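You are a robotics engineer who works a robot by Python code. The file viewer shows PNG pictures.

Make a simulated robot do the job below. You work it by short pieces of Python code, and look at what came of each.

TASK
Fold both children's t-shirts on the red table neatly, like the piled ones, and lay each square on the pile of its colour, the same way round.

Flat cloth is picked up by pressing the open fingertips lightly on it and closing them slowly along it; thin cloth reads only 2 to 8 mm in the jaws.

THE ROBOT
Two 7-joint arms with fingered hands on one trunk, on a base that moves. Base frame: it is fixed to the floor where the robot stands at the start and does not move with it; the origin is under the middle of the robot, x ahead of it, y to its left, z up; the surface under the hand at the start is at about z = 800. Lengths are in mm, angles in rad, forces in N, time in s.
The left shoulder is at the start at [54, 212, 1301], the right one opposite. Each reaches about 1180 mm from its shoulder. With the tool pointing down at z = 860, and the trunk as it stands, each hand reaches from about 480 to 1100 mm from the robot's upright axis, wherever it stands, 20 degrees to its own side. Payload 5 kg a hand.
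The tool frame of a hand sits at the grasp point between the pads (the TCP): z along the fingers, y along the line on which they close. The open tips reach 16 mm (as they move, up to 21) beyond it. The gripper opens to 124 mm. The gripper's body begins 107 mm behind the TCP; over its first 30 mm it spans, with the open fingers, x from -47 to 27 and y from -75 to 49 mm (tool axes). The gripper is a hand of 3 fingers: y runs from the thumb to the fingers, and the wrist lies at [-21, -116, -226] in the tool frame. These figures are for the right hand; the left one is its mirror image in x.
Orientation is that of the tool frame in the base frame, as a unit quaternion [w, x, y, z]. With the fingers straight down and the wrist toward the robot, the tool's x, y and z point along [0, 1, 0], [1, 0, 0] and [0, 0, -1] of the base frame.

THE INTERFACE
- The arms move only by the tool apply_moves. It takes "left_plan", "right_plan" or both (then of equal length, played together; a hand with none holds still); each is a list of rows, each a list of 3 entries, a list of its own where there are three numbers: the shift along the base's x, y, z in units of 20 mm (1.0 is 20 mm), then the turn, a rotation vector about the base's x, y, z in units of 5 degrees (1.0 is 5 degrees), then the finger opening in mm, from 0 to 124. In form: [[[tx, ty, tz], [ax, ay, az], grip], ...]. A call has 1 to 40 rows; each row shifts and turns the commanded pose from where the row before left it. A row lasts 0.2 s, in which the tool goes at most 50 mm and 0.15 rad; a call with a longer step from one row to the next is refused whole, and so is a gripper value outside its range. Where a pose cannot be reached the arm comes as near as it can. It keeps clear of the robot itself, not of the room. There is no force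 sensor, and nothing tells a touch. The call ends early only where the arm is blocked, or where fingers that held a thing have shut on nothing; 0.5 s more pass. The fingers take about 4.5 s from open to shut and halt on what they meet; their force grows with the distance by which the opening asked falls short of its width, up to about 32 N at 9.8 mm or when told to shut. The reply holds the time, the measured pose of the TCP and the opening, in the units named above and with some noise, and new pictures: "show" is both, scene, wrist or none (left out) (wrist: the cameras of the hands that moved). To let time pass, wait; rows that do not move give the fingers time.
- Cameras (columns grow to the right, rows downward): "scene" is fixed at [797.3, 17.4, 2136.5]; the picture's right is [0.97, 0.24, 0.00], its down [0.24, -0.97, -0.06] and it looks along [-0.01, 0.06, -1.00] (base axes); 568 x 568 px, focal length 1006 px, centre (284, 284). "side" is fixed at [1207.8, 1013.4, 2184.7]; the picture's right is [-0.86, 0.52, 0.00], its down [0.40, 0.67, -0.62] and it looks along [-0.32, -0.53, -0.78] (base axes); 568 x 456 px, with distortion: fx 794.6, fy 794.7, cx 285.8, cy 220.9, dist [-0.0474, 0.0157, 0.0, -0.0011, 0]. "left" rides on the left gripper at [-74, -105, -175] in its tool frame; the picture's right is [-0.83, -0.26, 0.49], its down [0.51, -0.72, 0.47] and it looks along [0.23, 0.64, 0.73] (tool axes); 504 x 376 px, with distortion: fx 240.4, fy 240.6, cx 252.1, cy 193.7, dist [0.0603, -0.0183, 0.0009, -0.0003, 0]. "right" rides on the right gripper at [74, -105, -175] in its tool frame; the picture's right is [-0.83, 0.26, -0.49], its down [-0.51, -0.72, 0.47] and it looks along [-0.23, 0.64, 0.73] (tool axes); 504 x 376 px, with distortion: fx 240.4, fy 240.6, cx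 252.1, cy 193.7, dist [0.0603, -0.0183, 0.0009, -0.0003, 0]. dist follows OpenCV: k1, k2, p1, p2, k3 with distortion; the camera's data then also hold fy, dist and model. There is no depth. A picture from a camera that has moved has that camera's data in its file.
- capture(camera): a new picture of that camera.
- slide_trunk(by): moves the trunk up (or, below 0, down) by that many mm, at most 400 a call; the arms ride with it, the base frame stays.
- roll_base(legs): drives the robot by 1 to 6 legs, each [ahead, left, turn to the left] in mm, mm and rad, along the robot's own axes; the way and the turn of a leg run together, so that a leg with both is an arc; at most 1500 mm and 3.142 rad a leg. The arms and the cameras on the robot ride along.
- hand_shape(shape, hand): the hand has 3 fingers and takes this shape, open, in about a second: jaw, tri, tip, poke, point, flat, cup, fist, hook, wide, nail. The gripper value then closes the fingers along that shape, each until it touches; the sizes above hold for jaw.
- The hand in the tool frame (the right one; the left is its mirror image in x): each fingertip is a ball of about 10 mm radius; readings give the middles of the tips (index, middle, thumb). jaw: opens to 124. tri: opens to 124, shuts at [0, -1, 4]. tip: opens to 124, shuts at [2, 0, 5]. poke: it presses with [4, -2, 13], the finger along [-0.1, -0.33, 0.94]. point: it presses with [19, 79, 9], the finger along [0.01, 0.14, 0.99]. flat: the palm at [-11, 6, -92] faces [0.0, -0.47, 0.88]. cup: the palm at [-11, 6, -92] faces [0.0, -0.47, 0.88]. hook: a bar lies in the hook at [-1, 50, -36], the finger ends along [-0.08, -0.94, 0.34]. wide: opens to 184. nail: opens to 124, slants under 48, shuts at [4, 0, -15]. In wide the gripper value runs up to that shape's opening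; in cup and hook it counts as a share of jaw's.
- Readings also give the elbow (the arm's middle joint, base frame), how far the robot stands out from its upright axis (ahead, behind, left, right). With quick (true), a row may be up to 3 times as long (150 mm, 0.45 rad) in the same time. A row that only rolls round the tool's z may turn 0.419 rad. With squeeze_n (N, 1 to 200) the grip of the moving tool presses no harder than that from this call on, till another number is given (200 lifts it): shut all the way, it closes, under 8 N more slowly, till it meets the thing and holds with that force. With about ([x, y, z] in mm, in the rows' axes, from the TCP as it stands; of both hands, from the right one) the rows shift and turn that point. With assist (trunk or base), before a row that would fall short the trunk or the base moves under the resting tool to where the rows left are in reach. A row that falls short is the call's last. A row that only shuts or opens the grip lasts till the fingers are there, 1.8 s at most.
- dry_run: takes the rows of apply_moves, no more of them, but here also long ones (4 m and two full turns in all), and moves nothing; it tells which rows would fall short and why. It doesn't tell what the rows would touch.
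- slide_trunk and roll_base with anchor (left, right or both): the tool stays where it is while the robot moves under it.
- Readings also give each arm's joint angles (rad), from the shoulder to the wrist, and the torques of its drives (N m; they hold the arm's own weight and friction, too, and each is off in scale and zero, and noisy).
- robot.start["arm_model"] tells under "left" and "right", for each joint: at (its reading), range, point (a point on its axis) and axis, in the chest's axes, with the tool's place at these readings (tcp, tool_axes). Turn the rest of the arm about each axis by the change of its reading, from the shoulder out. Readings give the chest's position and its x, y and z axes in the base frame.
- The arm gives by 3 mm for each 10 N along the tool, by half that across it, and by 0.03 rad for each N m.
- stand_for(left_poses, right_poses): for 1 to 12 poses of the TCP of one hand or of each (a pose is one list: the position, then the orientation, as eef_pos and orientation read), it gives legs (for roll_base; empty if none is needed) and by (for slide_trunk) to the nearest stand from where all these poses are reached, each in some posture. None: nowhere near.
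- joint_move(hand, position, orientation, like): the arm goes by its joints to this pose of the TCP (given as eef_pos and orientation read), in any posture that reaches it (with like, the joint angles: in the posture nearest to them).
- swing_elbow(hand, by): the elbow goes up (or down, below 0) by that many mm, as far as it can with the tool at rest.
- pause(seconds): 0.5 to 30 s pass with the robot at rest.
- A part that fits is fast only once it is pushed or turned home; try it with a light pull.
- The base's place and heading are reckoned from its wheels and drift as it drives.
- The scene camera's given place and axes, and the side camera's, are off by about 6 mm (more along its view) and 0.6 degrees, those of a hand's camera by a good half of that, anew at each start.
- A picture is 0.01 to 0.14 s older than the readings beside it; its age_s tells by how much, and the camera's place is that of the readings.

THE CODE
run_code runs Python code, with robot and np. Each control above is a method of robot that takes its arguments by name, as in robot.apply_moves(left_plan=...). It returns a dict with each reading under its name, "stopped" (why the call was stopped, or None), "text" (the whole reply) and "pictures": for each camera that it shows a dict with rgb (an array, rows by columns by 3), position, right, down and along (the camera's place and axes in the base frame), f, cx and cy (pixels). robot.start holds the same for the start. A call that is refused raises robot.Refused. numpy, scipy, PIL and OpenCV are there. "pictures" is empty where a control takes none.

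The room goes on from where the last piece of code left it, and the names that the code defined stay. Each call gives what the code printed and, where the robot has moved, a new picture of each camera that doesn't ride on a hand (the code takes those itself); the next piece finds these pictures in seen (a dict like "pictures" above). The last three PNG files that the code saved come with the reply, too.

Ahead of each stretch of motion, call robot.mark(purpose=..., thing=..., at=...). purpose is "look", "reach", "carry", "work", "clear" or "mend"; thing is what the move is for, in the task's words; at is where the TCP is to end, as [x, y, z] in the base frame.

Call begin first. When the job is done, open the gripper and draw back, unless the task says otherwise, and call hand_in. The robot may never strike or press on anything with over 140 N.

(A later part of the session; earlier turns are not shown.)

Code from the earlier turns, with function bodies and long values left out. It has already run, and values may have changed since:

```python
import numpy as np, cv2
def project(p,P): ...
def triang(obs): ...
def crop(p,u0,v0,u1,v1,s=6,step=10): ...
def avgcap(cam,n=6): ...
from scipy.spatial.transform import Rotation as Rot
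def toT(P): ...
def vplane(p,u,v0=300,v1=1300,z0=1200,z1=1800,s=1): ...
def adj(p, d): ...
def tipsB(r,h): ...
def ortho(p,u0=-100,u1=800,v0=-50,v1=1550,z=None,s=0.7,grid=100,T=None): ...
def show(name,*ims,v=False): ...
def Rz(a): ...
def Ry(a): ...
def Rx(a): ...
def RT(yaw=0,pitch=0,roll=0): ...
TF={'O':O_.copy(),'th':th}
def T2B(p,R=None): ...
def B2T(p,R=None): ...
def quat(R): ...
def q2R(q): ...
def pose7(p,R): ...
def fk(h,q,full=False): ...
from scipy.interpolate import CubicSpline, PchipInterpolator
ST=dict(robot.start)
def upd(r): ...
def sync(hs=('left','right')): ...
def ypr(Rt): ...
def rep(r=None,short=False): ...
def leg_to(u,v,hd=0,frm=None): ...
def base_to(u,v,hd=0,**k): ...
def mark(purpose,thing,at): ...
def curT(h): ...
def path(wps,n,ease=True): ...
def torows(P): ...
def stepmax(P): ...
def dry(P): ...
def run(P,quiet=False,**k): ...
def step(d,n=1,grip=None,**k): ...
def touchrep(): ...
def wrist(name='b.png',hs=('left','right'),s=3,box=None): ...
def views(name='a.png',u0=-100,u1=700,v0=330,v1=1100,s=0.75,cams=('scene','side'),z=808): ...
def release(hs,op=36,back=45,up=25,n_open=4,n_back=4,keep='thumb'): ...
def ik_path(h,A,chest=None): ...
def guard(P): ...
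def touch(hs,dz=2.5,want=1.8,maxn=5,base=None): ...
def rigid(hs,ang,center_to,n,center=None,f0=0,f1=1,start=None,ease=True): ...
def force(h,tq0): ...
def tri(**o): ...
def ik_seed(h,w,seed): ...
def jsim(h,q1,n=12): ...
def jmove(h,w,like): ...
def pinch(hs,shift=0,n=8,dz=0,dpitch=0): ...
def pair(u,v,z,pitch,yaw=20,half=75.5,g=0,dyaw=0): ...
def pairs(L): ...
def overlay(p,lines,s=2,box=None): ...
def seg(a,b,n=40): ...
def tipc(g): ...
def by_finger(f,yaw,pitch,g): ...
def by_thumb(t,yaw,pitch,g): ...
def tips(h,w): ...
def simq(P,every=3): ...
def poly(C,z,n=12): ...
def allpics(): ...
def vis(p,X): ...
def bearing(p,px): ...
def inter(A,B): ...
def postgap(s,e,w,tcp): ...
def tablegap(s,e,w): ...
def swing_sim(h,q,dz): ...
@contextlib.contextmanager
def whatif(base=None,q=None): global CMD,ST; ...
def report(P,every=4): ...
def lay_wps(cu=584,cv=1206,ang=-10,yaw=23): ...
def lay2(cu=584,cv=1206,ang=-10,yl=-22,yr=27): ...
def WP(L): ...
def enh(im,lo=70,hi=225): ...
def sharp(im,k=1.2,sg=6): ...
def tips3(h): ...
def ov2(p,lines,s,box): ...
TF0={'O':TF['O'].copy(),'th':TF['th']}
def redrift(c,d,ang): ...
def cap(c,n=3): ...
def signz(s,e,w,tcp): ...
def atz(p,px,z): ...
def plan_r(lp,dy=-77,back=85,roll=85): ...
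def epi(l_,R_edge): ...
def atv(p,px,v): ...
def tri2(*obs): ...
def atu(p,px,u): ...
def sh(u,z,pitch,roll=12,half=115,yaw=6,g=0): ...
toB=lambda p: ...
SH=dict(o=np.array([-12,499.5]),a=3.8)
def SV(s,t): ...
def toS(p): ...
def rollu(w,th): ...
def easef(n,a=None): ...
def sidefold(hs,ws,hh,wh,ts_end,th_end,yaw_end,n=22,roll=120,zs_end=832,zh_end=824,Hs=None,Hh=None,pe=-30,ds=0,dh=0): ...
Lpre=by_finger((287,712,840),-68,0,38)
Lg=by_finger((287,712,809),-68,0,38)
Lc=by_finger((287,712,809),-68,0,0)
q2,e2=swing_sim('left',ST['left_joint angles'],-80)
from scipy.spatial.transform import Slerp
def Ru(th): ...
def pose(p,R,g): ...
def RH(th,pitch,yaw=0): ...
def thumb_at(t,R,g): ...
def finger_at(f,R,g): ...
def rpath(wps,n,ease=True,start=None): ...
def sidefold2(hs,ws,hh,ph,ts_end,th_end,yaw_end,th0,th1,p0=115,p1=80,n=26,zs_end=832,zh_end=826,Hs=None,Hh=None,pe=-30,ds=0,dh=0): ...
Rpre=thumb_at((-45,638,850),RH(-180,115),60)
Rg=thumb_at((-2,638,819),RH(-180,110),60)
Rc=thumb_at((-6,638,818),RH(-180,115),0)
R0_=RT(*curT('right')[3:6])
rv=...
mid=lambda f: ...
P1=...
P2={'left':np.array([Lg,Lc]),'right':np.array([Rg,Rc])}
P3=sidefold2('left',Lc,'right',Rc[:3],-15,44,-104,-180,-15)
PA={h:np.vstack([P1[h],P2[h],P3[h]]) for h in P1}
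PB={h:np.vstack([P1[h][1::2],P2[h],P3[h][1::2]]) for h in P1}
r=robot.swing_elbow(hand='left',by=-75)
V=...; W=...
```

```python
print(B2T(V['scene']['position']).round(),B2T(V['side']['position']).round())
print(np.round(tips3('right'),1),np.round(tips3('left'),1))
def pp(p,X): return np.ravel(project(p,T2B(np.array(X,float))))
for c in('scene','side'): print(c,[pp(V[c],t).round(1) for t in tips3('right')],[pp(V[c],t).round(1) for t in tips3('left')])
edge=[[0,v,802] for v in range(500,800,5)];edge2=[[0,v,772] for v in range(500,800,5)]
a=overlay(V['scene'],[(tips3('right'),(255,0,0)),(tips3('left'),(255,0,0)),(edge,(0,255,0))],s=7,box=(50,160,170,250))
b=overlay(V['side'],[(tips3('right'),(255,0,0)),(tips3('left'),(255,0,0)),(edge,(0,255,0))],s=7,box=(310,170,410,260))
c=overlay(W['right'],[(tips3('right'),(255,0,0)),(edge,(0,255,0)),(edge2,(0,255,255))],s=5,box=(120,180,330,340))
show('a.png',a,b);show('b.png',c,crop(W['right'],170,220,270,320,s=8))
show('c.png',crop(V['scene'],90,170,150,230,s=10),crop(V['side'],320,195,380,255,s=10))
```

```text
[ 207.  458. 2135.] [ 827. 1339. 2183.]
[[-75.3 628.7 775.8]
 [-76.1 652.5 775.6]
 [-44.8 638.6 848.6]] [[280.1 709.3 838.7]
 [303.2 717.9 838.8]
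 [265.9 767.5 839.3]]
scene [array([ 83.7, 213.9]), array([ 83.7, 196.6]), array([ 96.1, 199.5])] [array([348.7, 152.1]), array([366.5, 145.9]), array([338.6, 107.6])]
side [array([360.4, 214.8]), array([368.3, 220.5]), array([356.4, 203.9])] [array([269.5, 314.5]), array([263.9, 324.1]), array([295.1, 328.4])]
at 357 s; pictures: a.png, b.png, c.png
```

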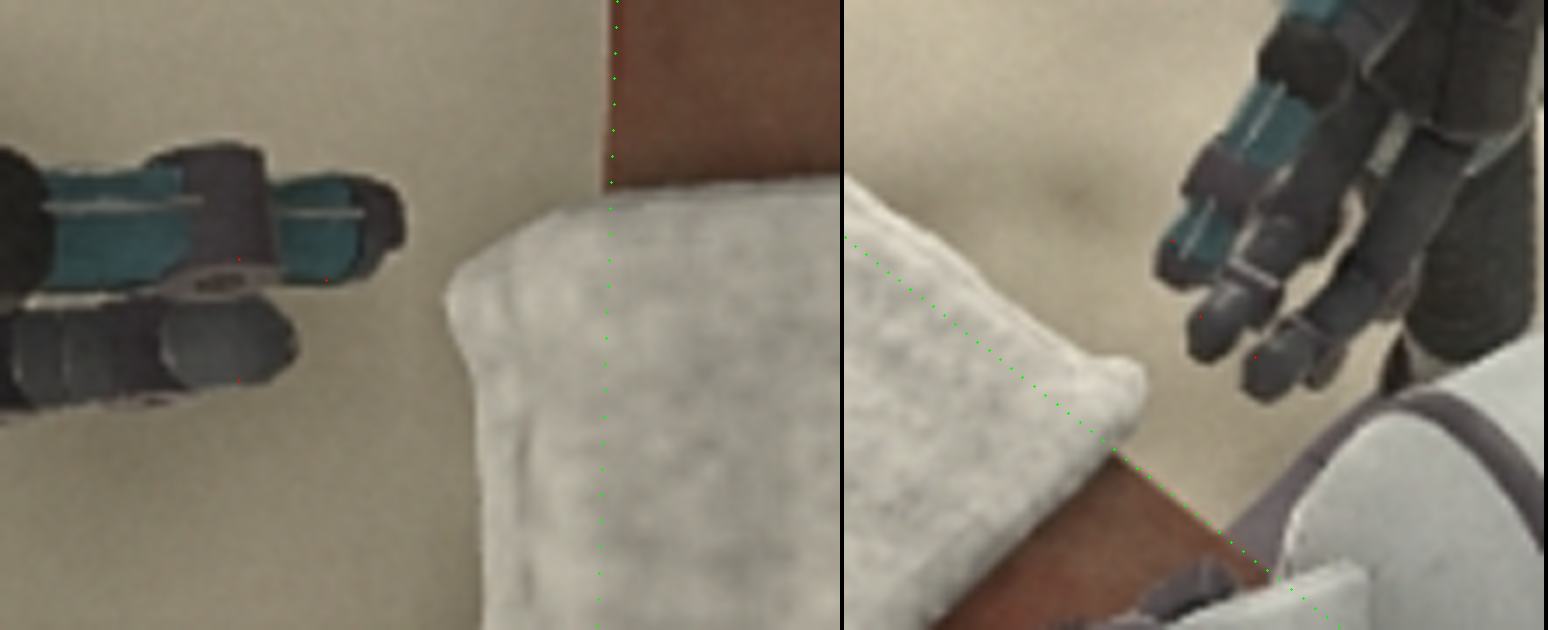

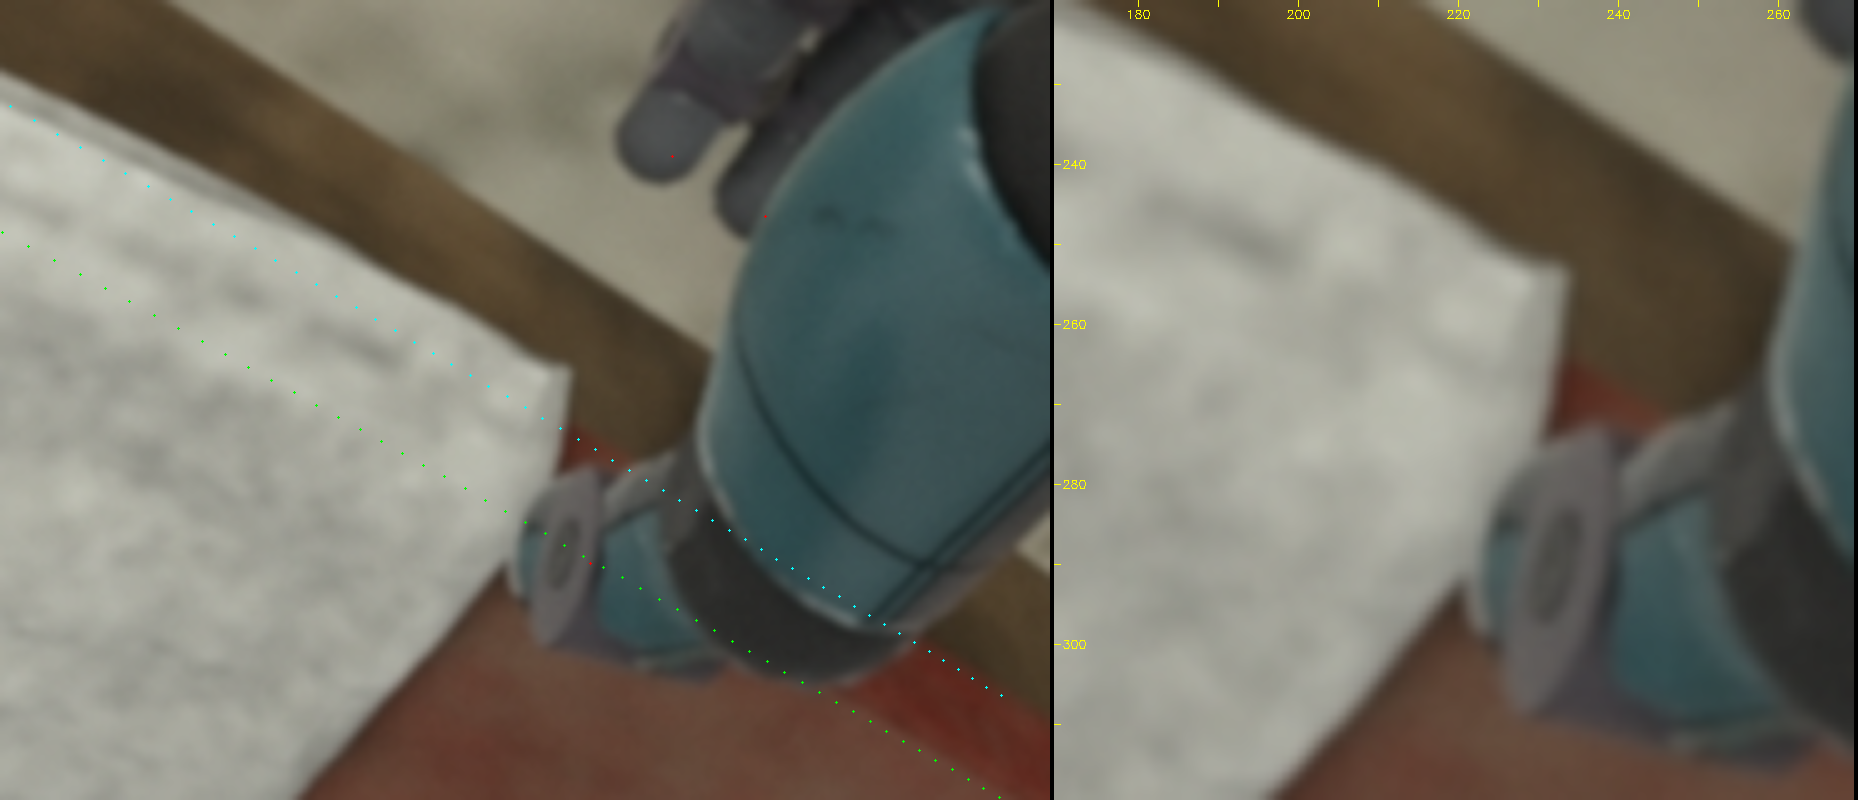

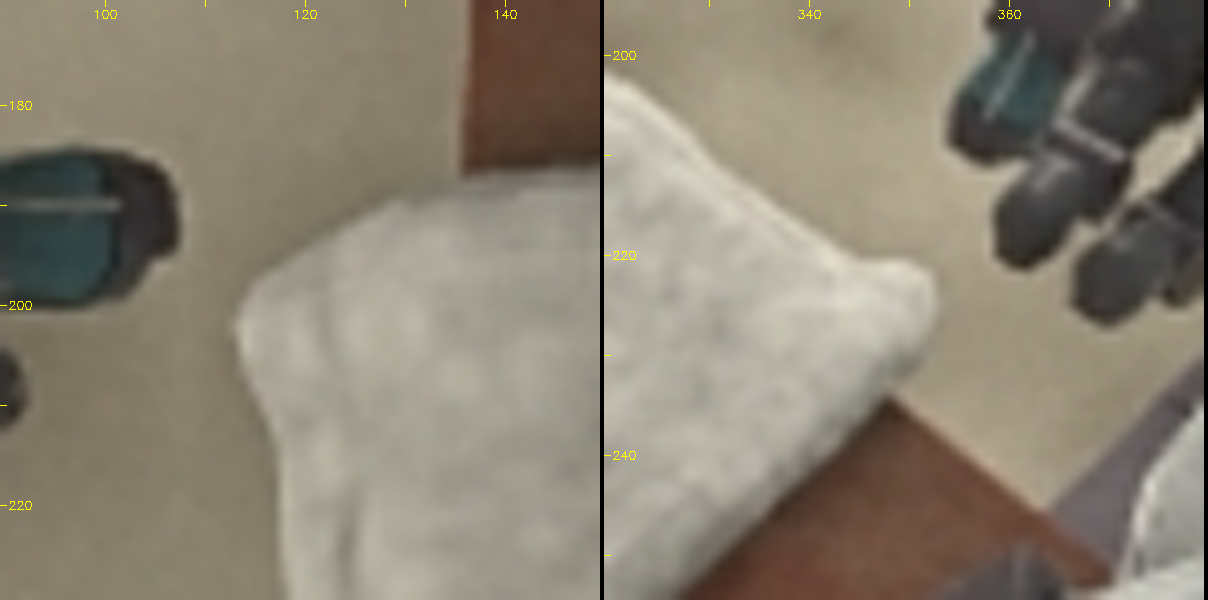

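```python
print(TF,TF0)
show('a.png',overlay(V['side'],[(tips3('left'),(255,0,0))],s=9,box=(235,280,325,350)),overlay(V['scene'],[(tips3('left'),(255,0,0))],s=7,box=(300,90,410,190)))
print(tri(scene=(113,202),side=(351.5,223),right=(233.5,253)))
```

```text
{'O': array([ 682.61352253, -476.4210002 ,    0.        ]), 'th': np.float64(0.2045467074800567)} {'O': array([ 695.5, -475. ,    0. ]), 'th': 0.222}
(array([-32.2, 640.3, 793.2]), array([3.2, 0.4, 3.1]))
at 357 s; pictures: a.png
```

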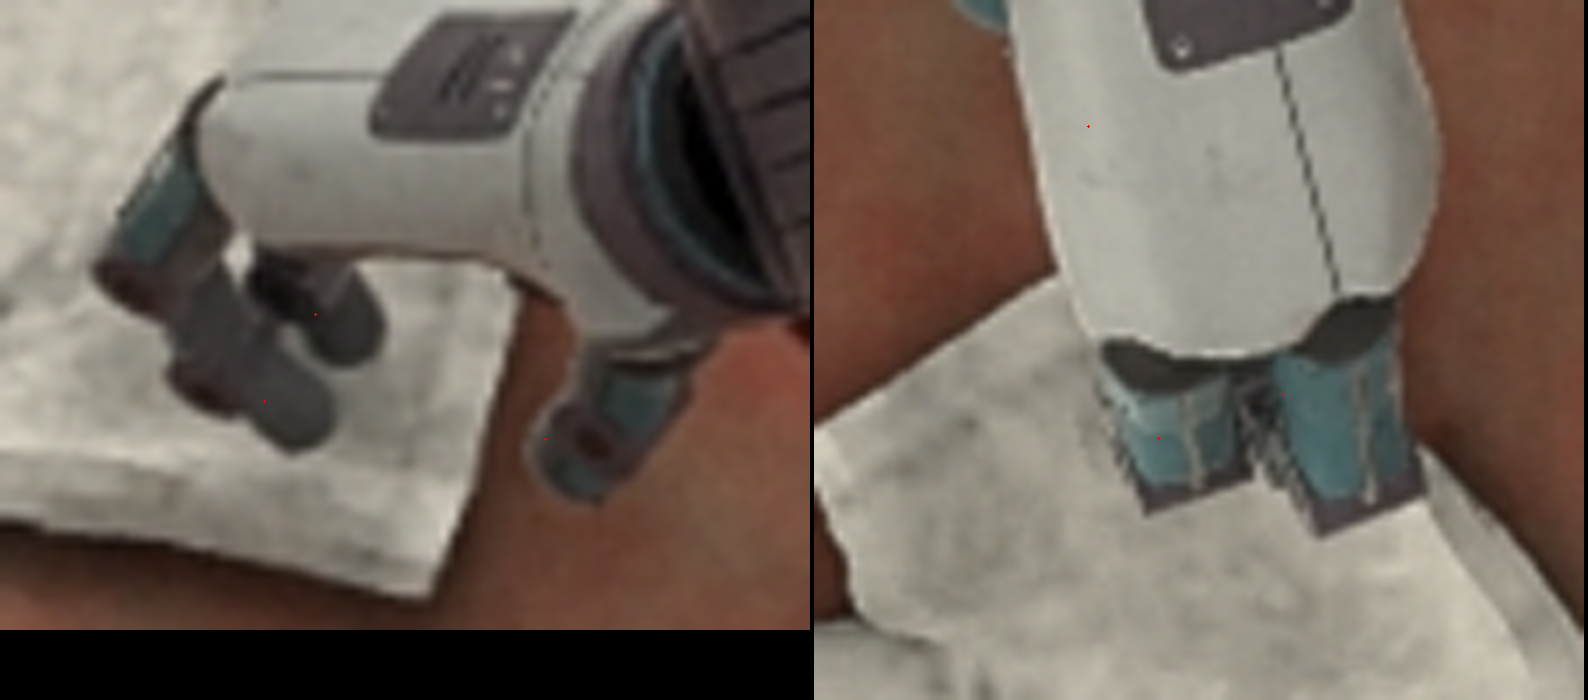

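```python
redrift((200,500),(0,7),0); rep(short=True)
Lg=by_finger((293,705,808.7),-68,0,46)
Rg=thumb_at((-1,636,821),RH(-180,110),56)
mark('reach','left sleeve and left hem corner of the white t-shirt',Lg[:3])
lm=np.array(Lg);lm[2]=824
P=rpath({'left':[lm,Lg],'right':[thumb_at((-18,636,832),RH(-180,112),58),Rg]},7)
run(P,quiet=True);touchrep();print(np.round(tips3('right'),1),np.round(tips3('left'),1))
W=wrist('b.png')
```

```text
left [277.2 745.7 843.5] ypr [-68.1  -0.    0. ] err [ 1.1 -0.2 -1.3] open 39.0 
right [-64.1 643.9 813.3] ypr [-1.762e+02 -6.530e+01  1.000e-01] err [ 1.5  0.3 -1.1] open 58.2 
l cmd z 813.5 err [ 1.6 -0.6  3.8] op 44.2 tips [[-8.0, 30.9, 4.8], [15.2, 31.5, 4.6], [-0.8, -34.5, 4.8]] tq [28.4 12.2 12.7  6.6  0.3  0.4  0. ]
r cmd z 785.6 err [ 0.1 -0.  -1.2] op 57.1 tips [[7.7, 37.6, 4.9], [-16.6, 37.8, 4.2], [-0.5, -39.3, 2.8]] tq [36.  -3.  16.8 11.1 -1.  -0.5 -0.2]
[[-25.2 626.4 747.4]
 [-27.6 650.6 747.3]
 [ -1.6 636.7 820.4]] [[286.4 703.3 812.8]
 [308.2 711.4 813. ]
 [268.6 766.6 812.2]]
at 359 s; pictures: scene, side, b.png
```

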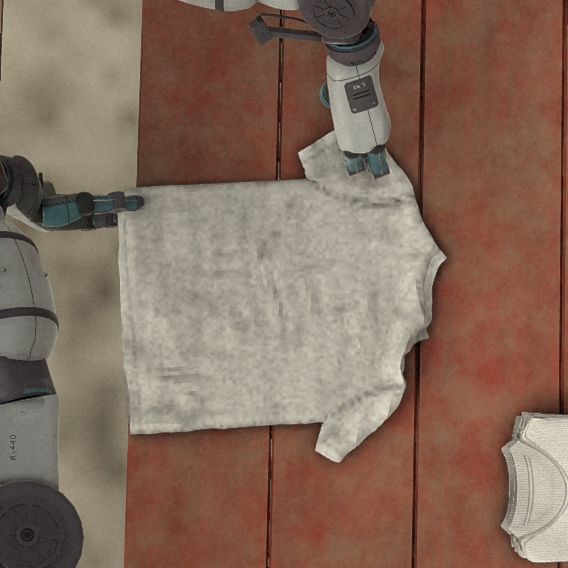

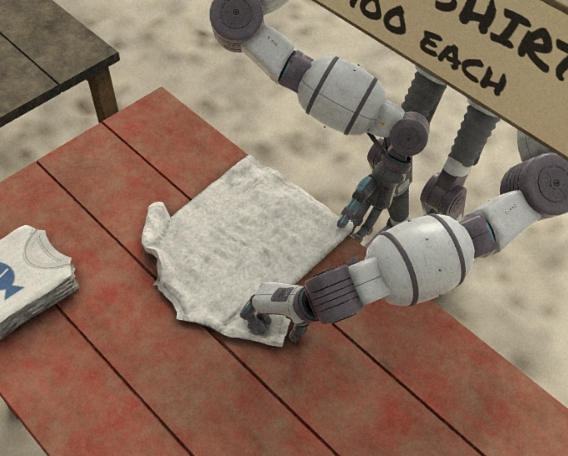

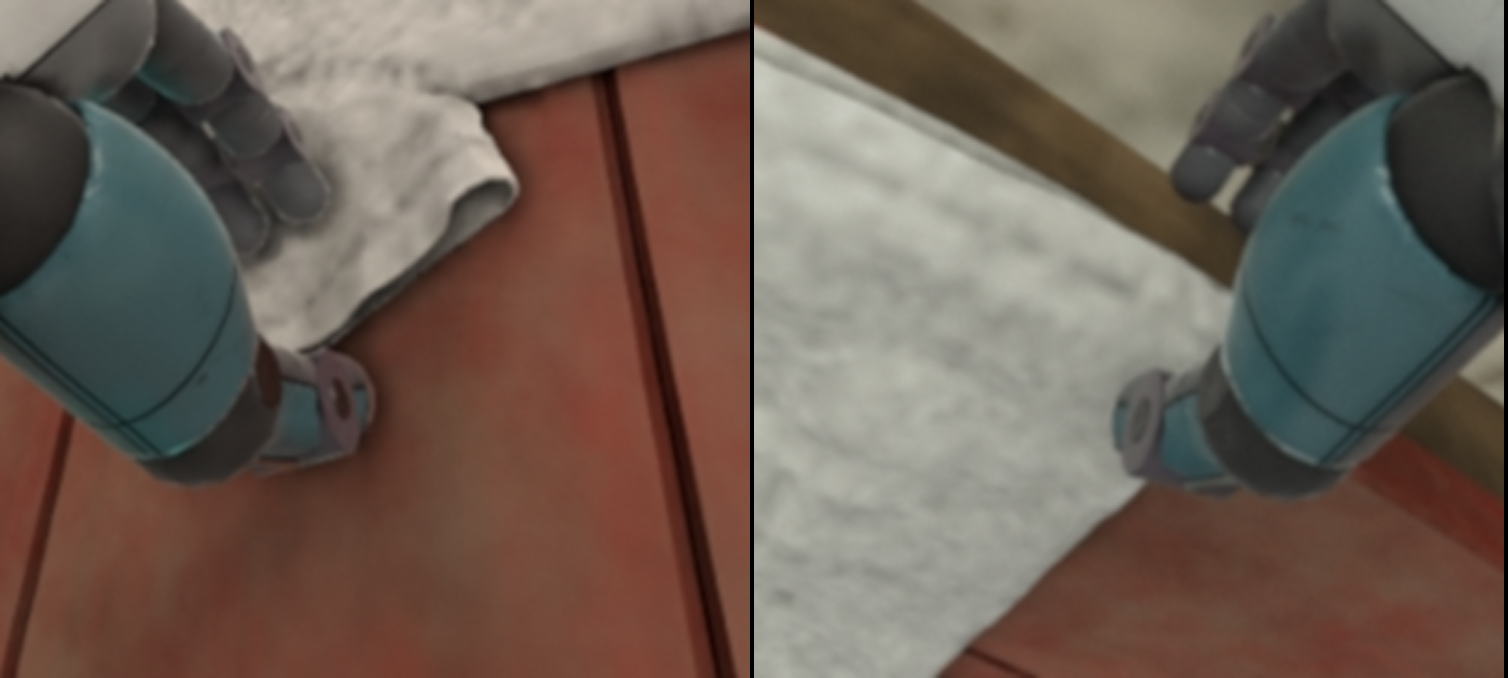

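```python
n=10;A=[];B=[]
for i in range(n+2):
    f=min(1,(i+1)/n)
    A.append(by_finger((293,705,809.2),-68,0,46*(1-f)))
    B.append(thumb_at((-1-4*f,636,821-1*f),RH(-180,110+2*f),56*(1-f)))
run({'left':np.array(A),'right':np.array(B)},quiet=True);touchrep();print(np.round(tips3('right'),1),np.round(tips3('left'),1))
W=wrist('b.png');V=views('a.png',-100,450,450,850,s=1.8)
```

```text
l cmd z 814.0 err [ 1.2 -0.3  1.9] op 3.2 tips [[-9.2, 7.4, 2.7], [15.9, 9.3, 3.2], [-1.1, -2.5, 0.6]] tq [32.2 12.2 15.1  7.8  0.9  0.7 -0. ]
r cmd z 811.1 err [-3.7  0.9 -1.3] op 0.0 tips [[10.6, 5.6, 5.6], [-15.0, 6.9, 4.4], [-1.7, -10.0, 3.4]] tq [43.1  0.5 20.5  4.4 -3.  -1.3 -0.1]
[[-12.3 626.  802.6]
 [-15.7 651.4 801.7]
 [ -9.3 638.6 817.8]] [[284.7 703.7 813.2]
 [308.7 711.3 812.7]
 [288.5 715.9 815.3]]
at 363 s; pictures: scene, side, b.png, a.png
```

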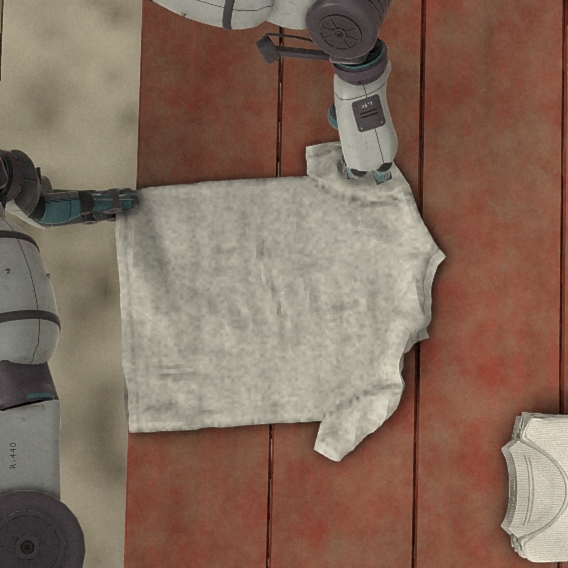

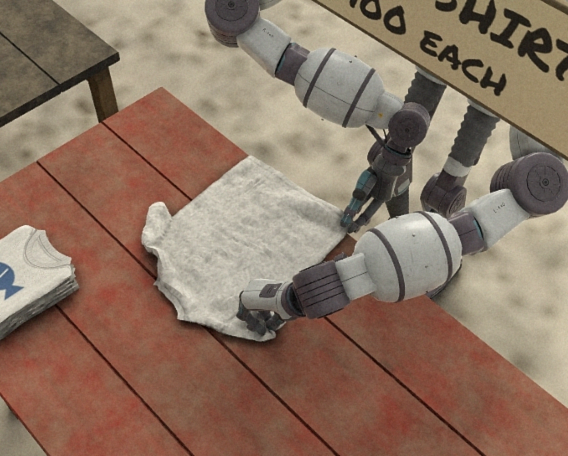

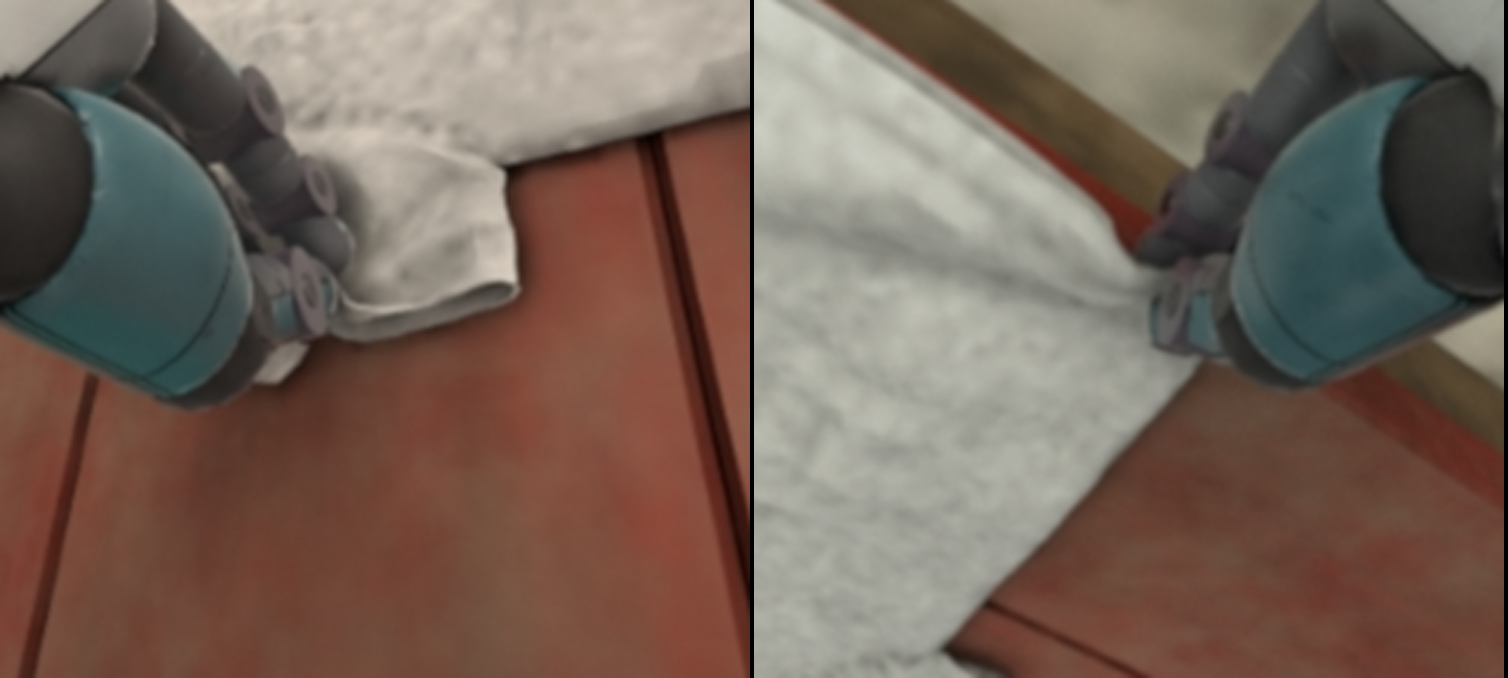

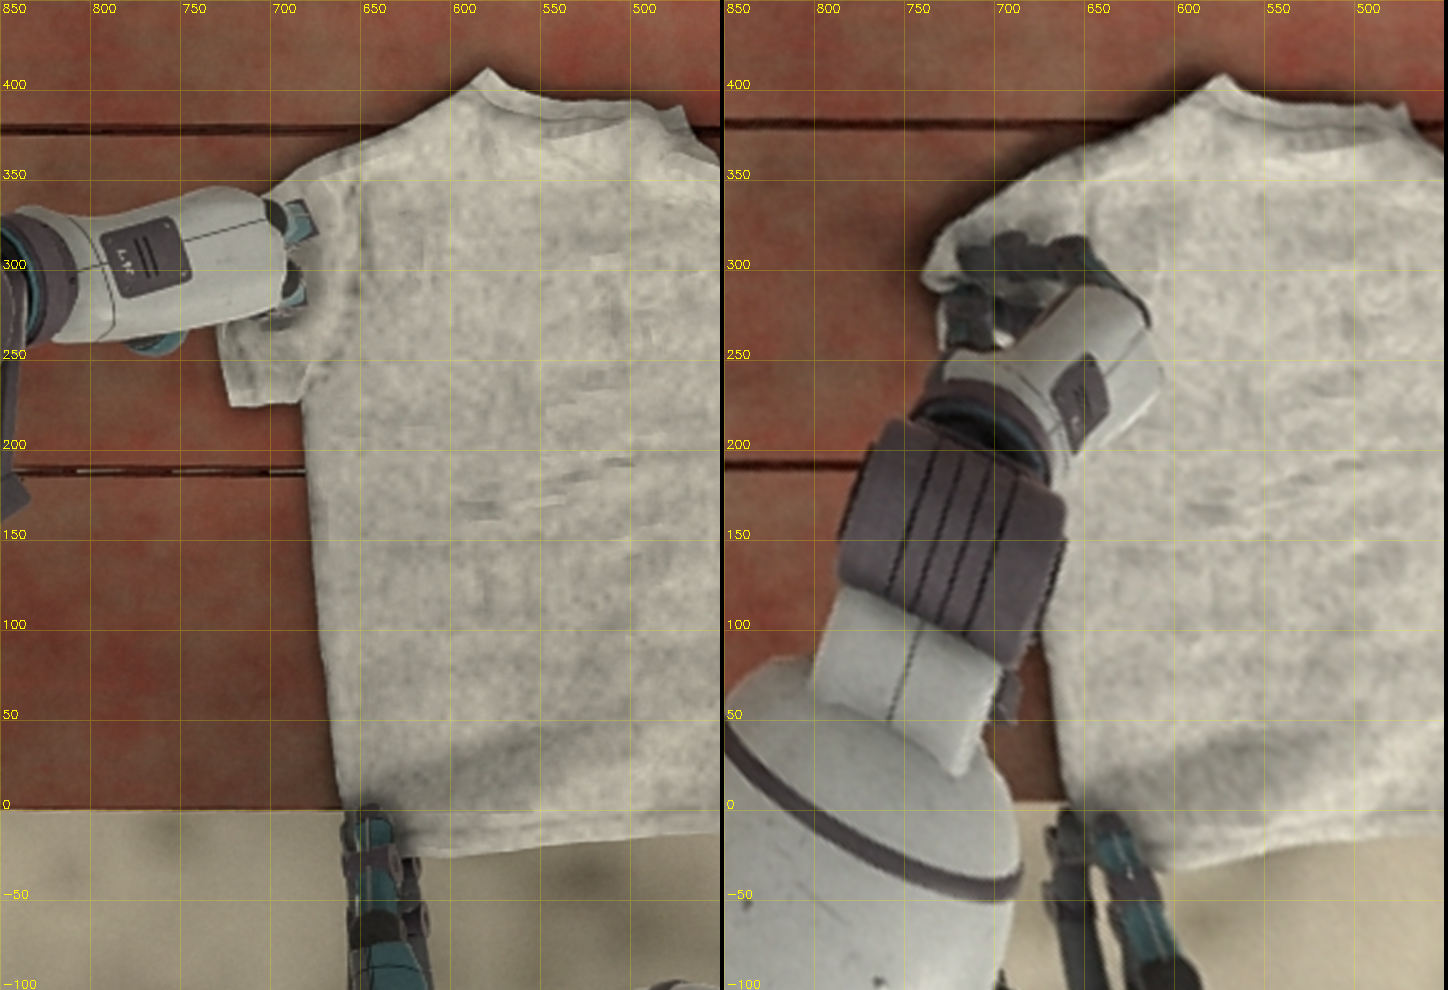

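```python
SH['o']=np.array([-15,502.5])
cl=curT('left');cr=curT('right');print(toS(cl),toS(cr))
P3=sidefold2('left',cl,'right',cr[:3],2,52,-104,-180,-15,p0=112,p1=82,n=26,zs_end=833,zh_end=826,Hs=80,Hh=33,dh=-3)
print(np.round(P3['left'][-1],1),np.round(P3['right'][-1],1),tips('right',P3['right'][-1]),stepmax(P3))
if guard(P3) and dry(P3):
    mark('work','left side of the white t-shirt',P3['left'][-1][:3])
    run(P3)
    W=wrist('b.png',box=(0,0,504,376),s=1.9);V=views('a.png',-100,480,270,750,s=1.8)
```

```text
[317.61996788 191.14215652] [ 11.36704598 132.54375701]
[ 301.8  525.5  833.  -104.   -30.     0.     0. ] [-10.1 554.9 826.   65.3  73.  -62.6   0. ] [[ -5.  565.9 832.8]
 [ -2.9 542.3 839. ]
 [ -7.9 552.1 815. ]] (np.float64(12.723803982995266), np.float64(0.12455095809439606))
 guard left top under sign 1223 elbow end [ -53.  743. 1135.] min elbow z 1069 ik err 0
 guard right top under sign 1184 elbow end [-404.  100.  869.] min elbow z 869 ik err 0
step [12.724  0.125]
every row is in reach
left [302.8 525.4 832.1] ypr [-104.   -30.3   -0. ] err [ 1.  -0.1 -0.9] open 1.9 elbow [ -53.  741. 1133.] q [ 1.56  0.15 -1.24  0.82  1.23 -1.45 -1.19]
right [ -8.7 555.1 824.8] ypr [ 65.3  72.9 -62.5] err [ 1.4  0.2 -1.2] open 0.0 elbow [-393.   98.  873.] q [ 0.6   0.47 -1.31  1.75 -1.84 -1.22  1.73]
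base [-557.3  496.3] -0.3 chest [-521.  496. 1308.] t 368.7
at 369 s; pictures: scene, side, b.png, a.png
```

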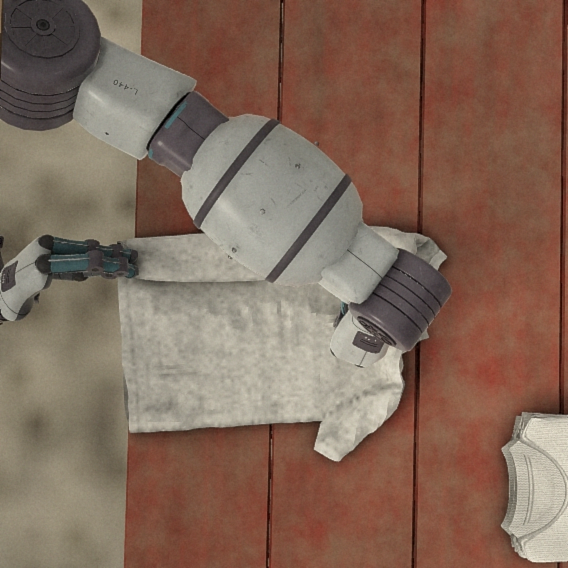

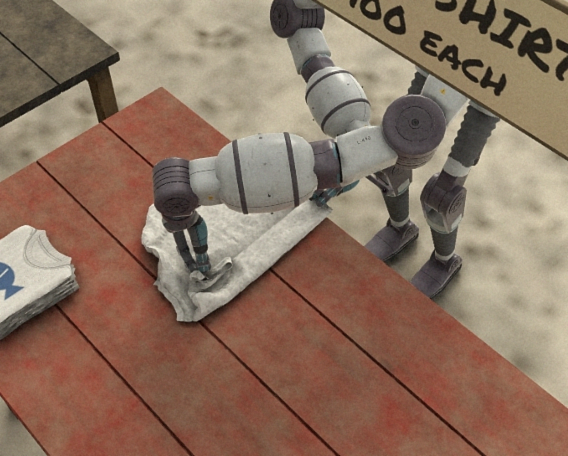

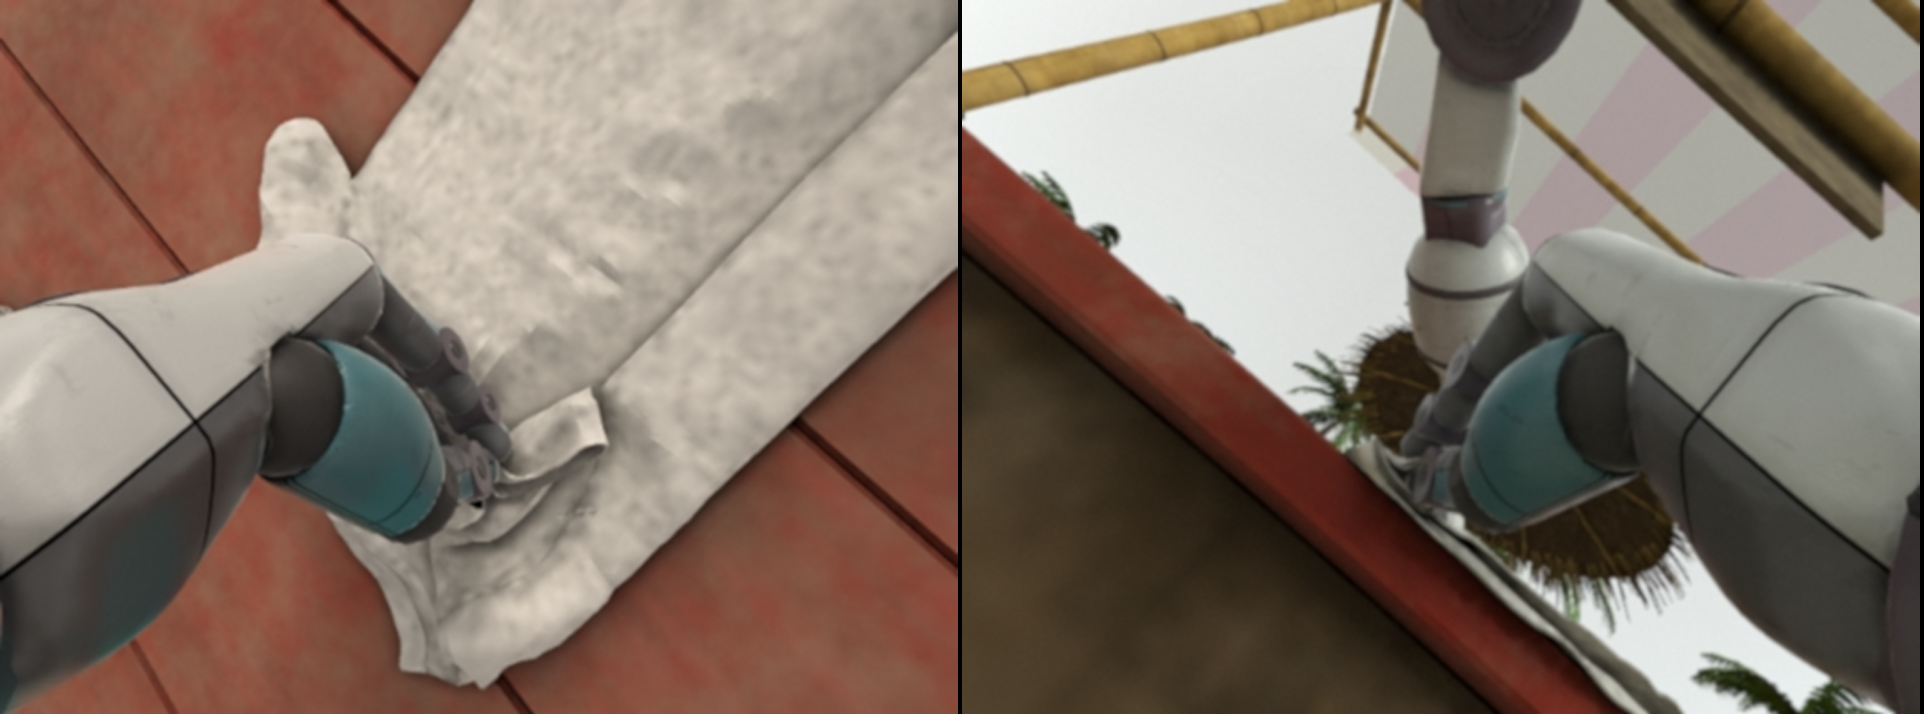

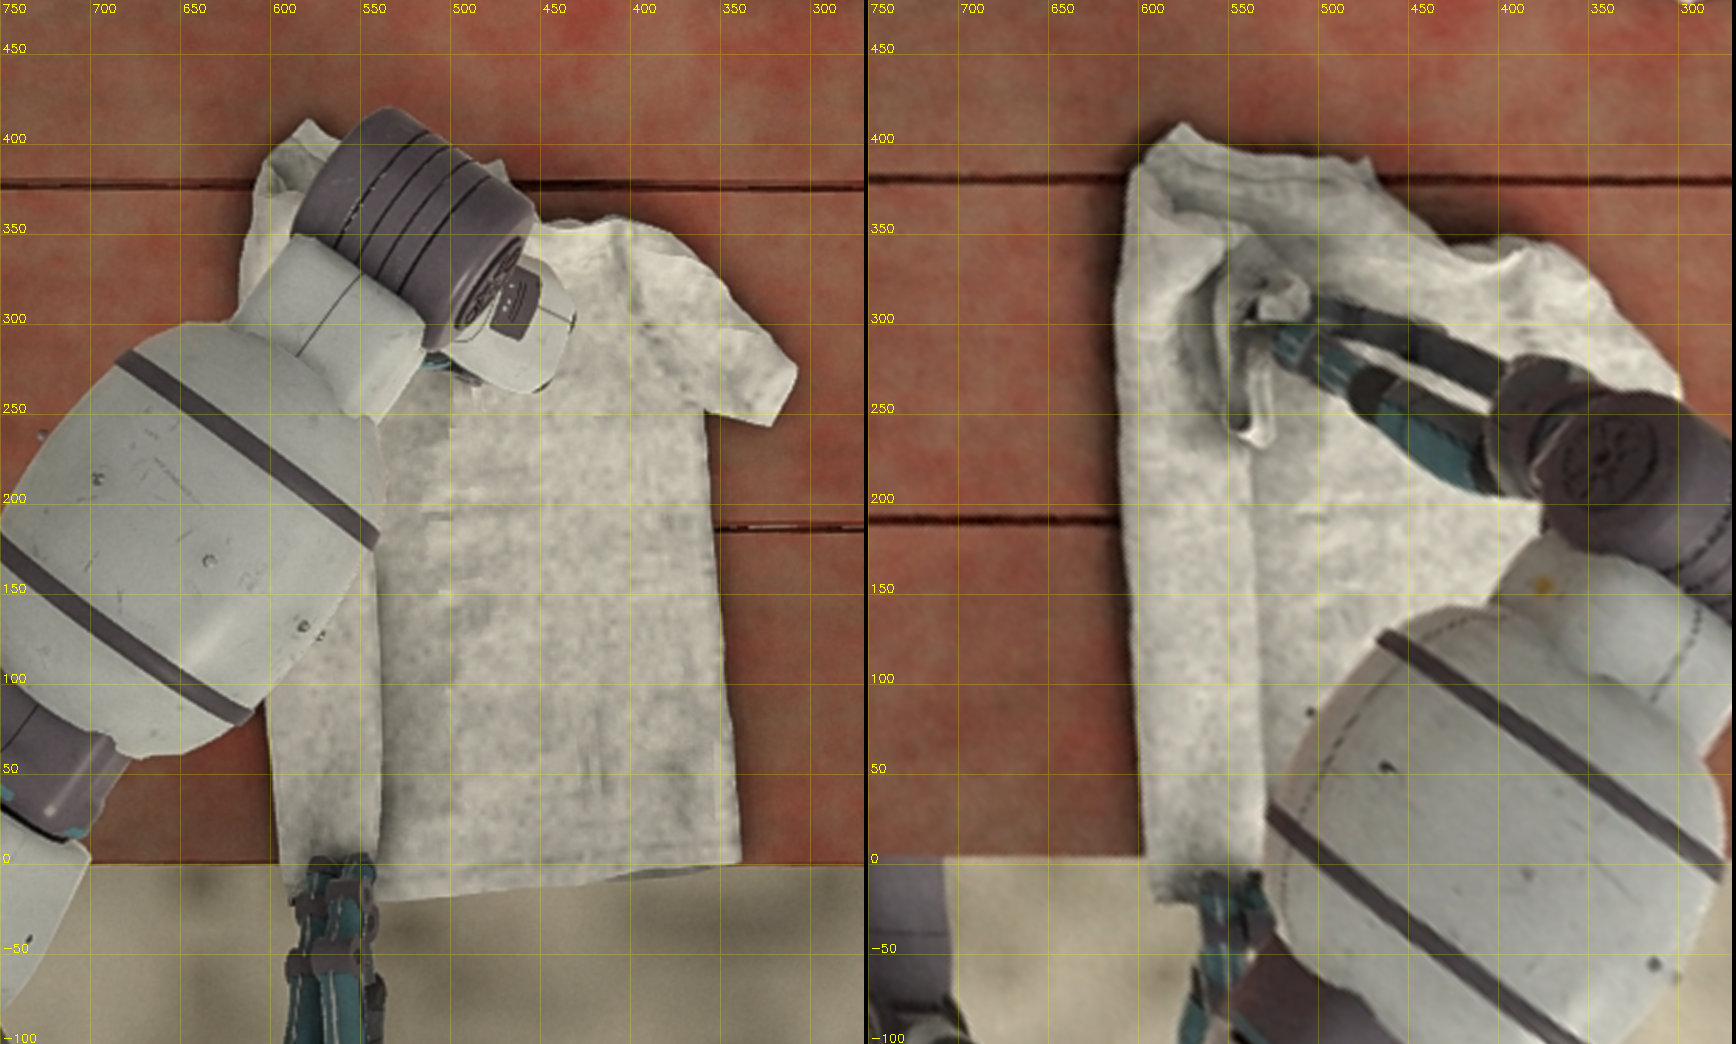

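```python
show('a.png',crop(enh(W['left']) if False else W['left'],170,160,360,376,s=4.5),crop(V['side'],160,230,260,335,s=9))
print(np.round(tips3('left'),1))
```

```text
[[290.9 525.5 825.7]
 [315.7 516.1 824.1]
 [302.3 528.1 832.8]]
at 369 s; pictures: a.png
```

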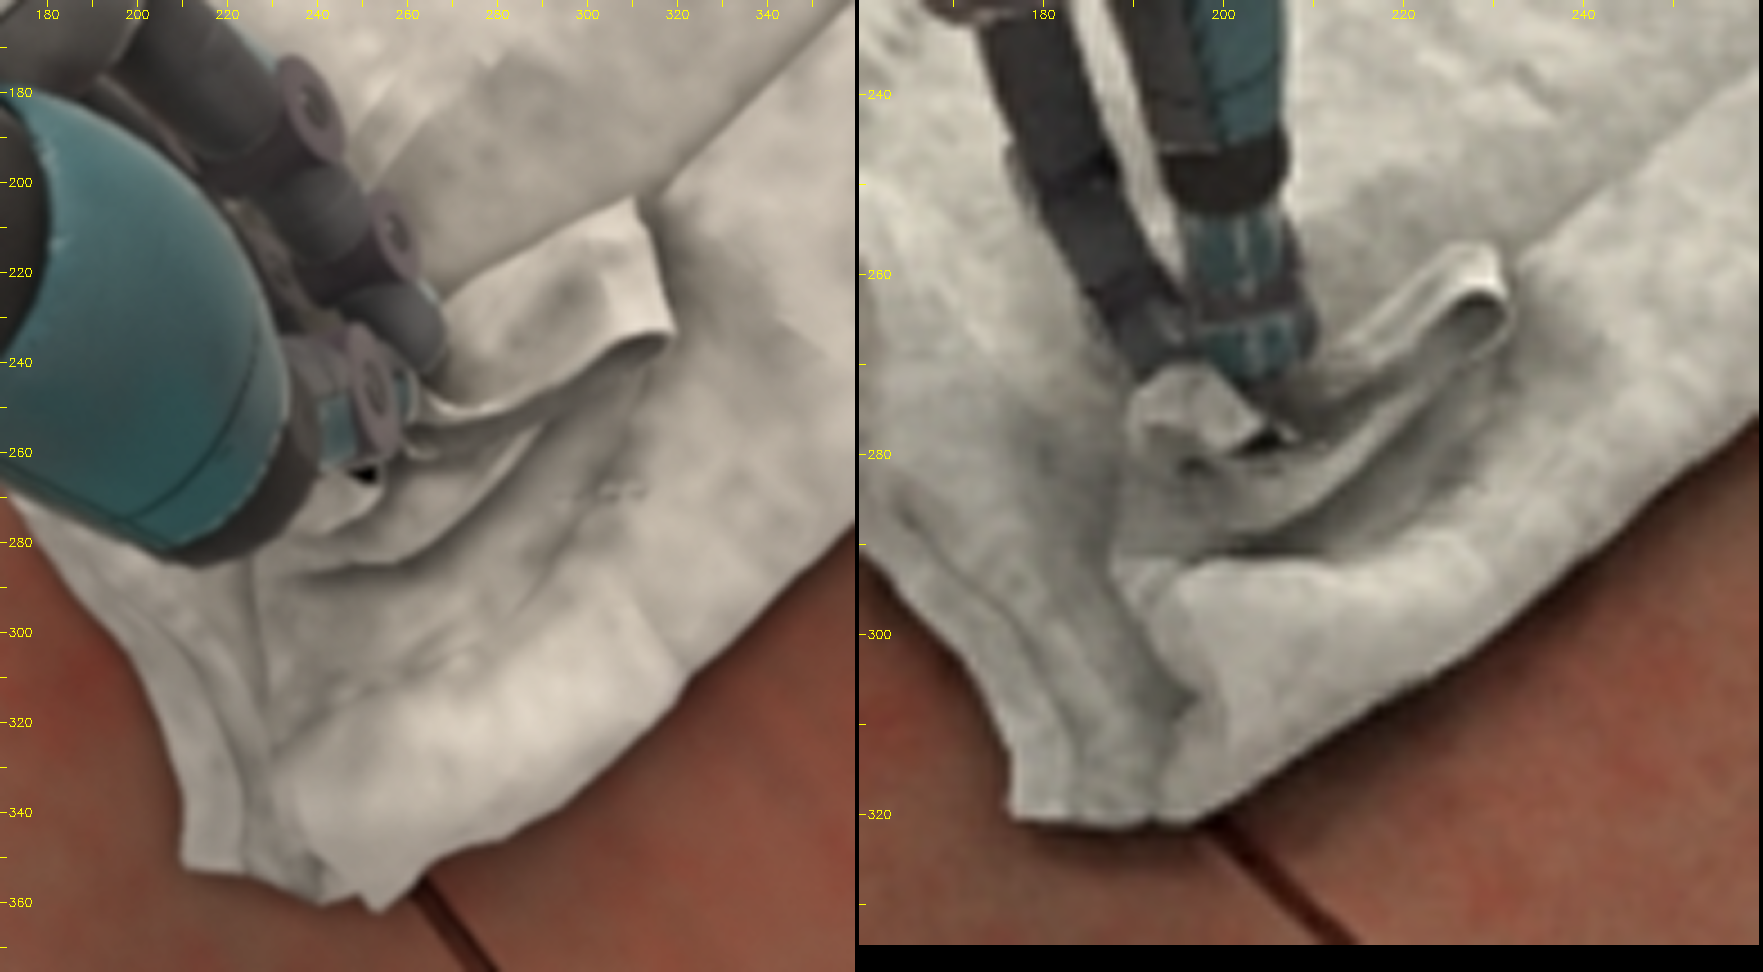

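```python
cl=curT('left');e=cl.copy();e[:2]=SV(318,-20);e[2]=835;e[4]=-48;e[3]=-106
P=rpath({'left':[e]},6)
report(P,0)
if dry(P):
    run(P)
    W=wrist('b.png',hs=('left',),box=(150,130,400,376),s=3.5);V=views('a.png',150,480,400,700,s=2.8,cams=('side',))
```

```text
left post gap 704 table gap 210 sign top 1228 ikerr 0 min q4 0.74
step [4.91 0.07]
every row is in reach
left [305.1 504.5 834. ] ypr [-105.7  -48.1    0.4] err [ 1.5  0.9 -1. ] open 1.9 elbow [ -48.  675. 1146.] q [ 1.6   0.01 -1.4   0.74  1.04 -1.51 -1.1 ]
right [ -9.1 555.6 825.1] ypr [ 65.5  72.9 -62.8] err [ 1.   0.7 -0.9] open 0.0 elbow [-393.   98.  873.] q [ 0.6   0.47 -1.31  1.75 -1.84 -1.22  1.72]
base [-557.2  496.3] -0.3 chest [-521.  496. 1308.] t 370.5
at 371 s; pictures: scene, side, b.png, a.png
```

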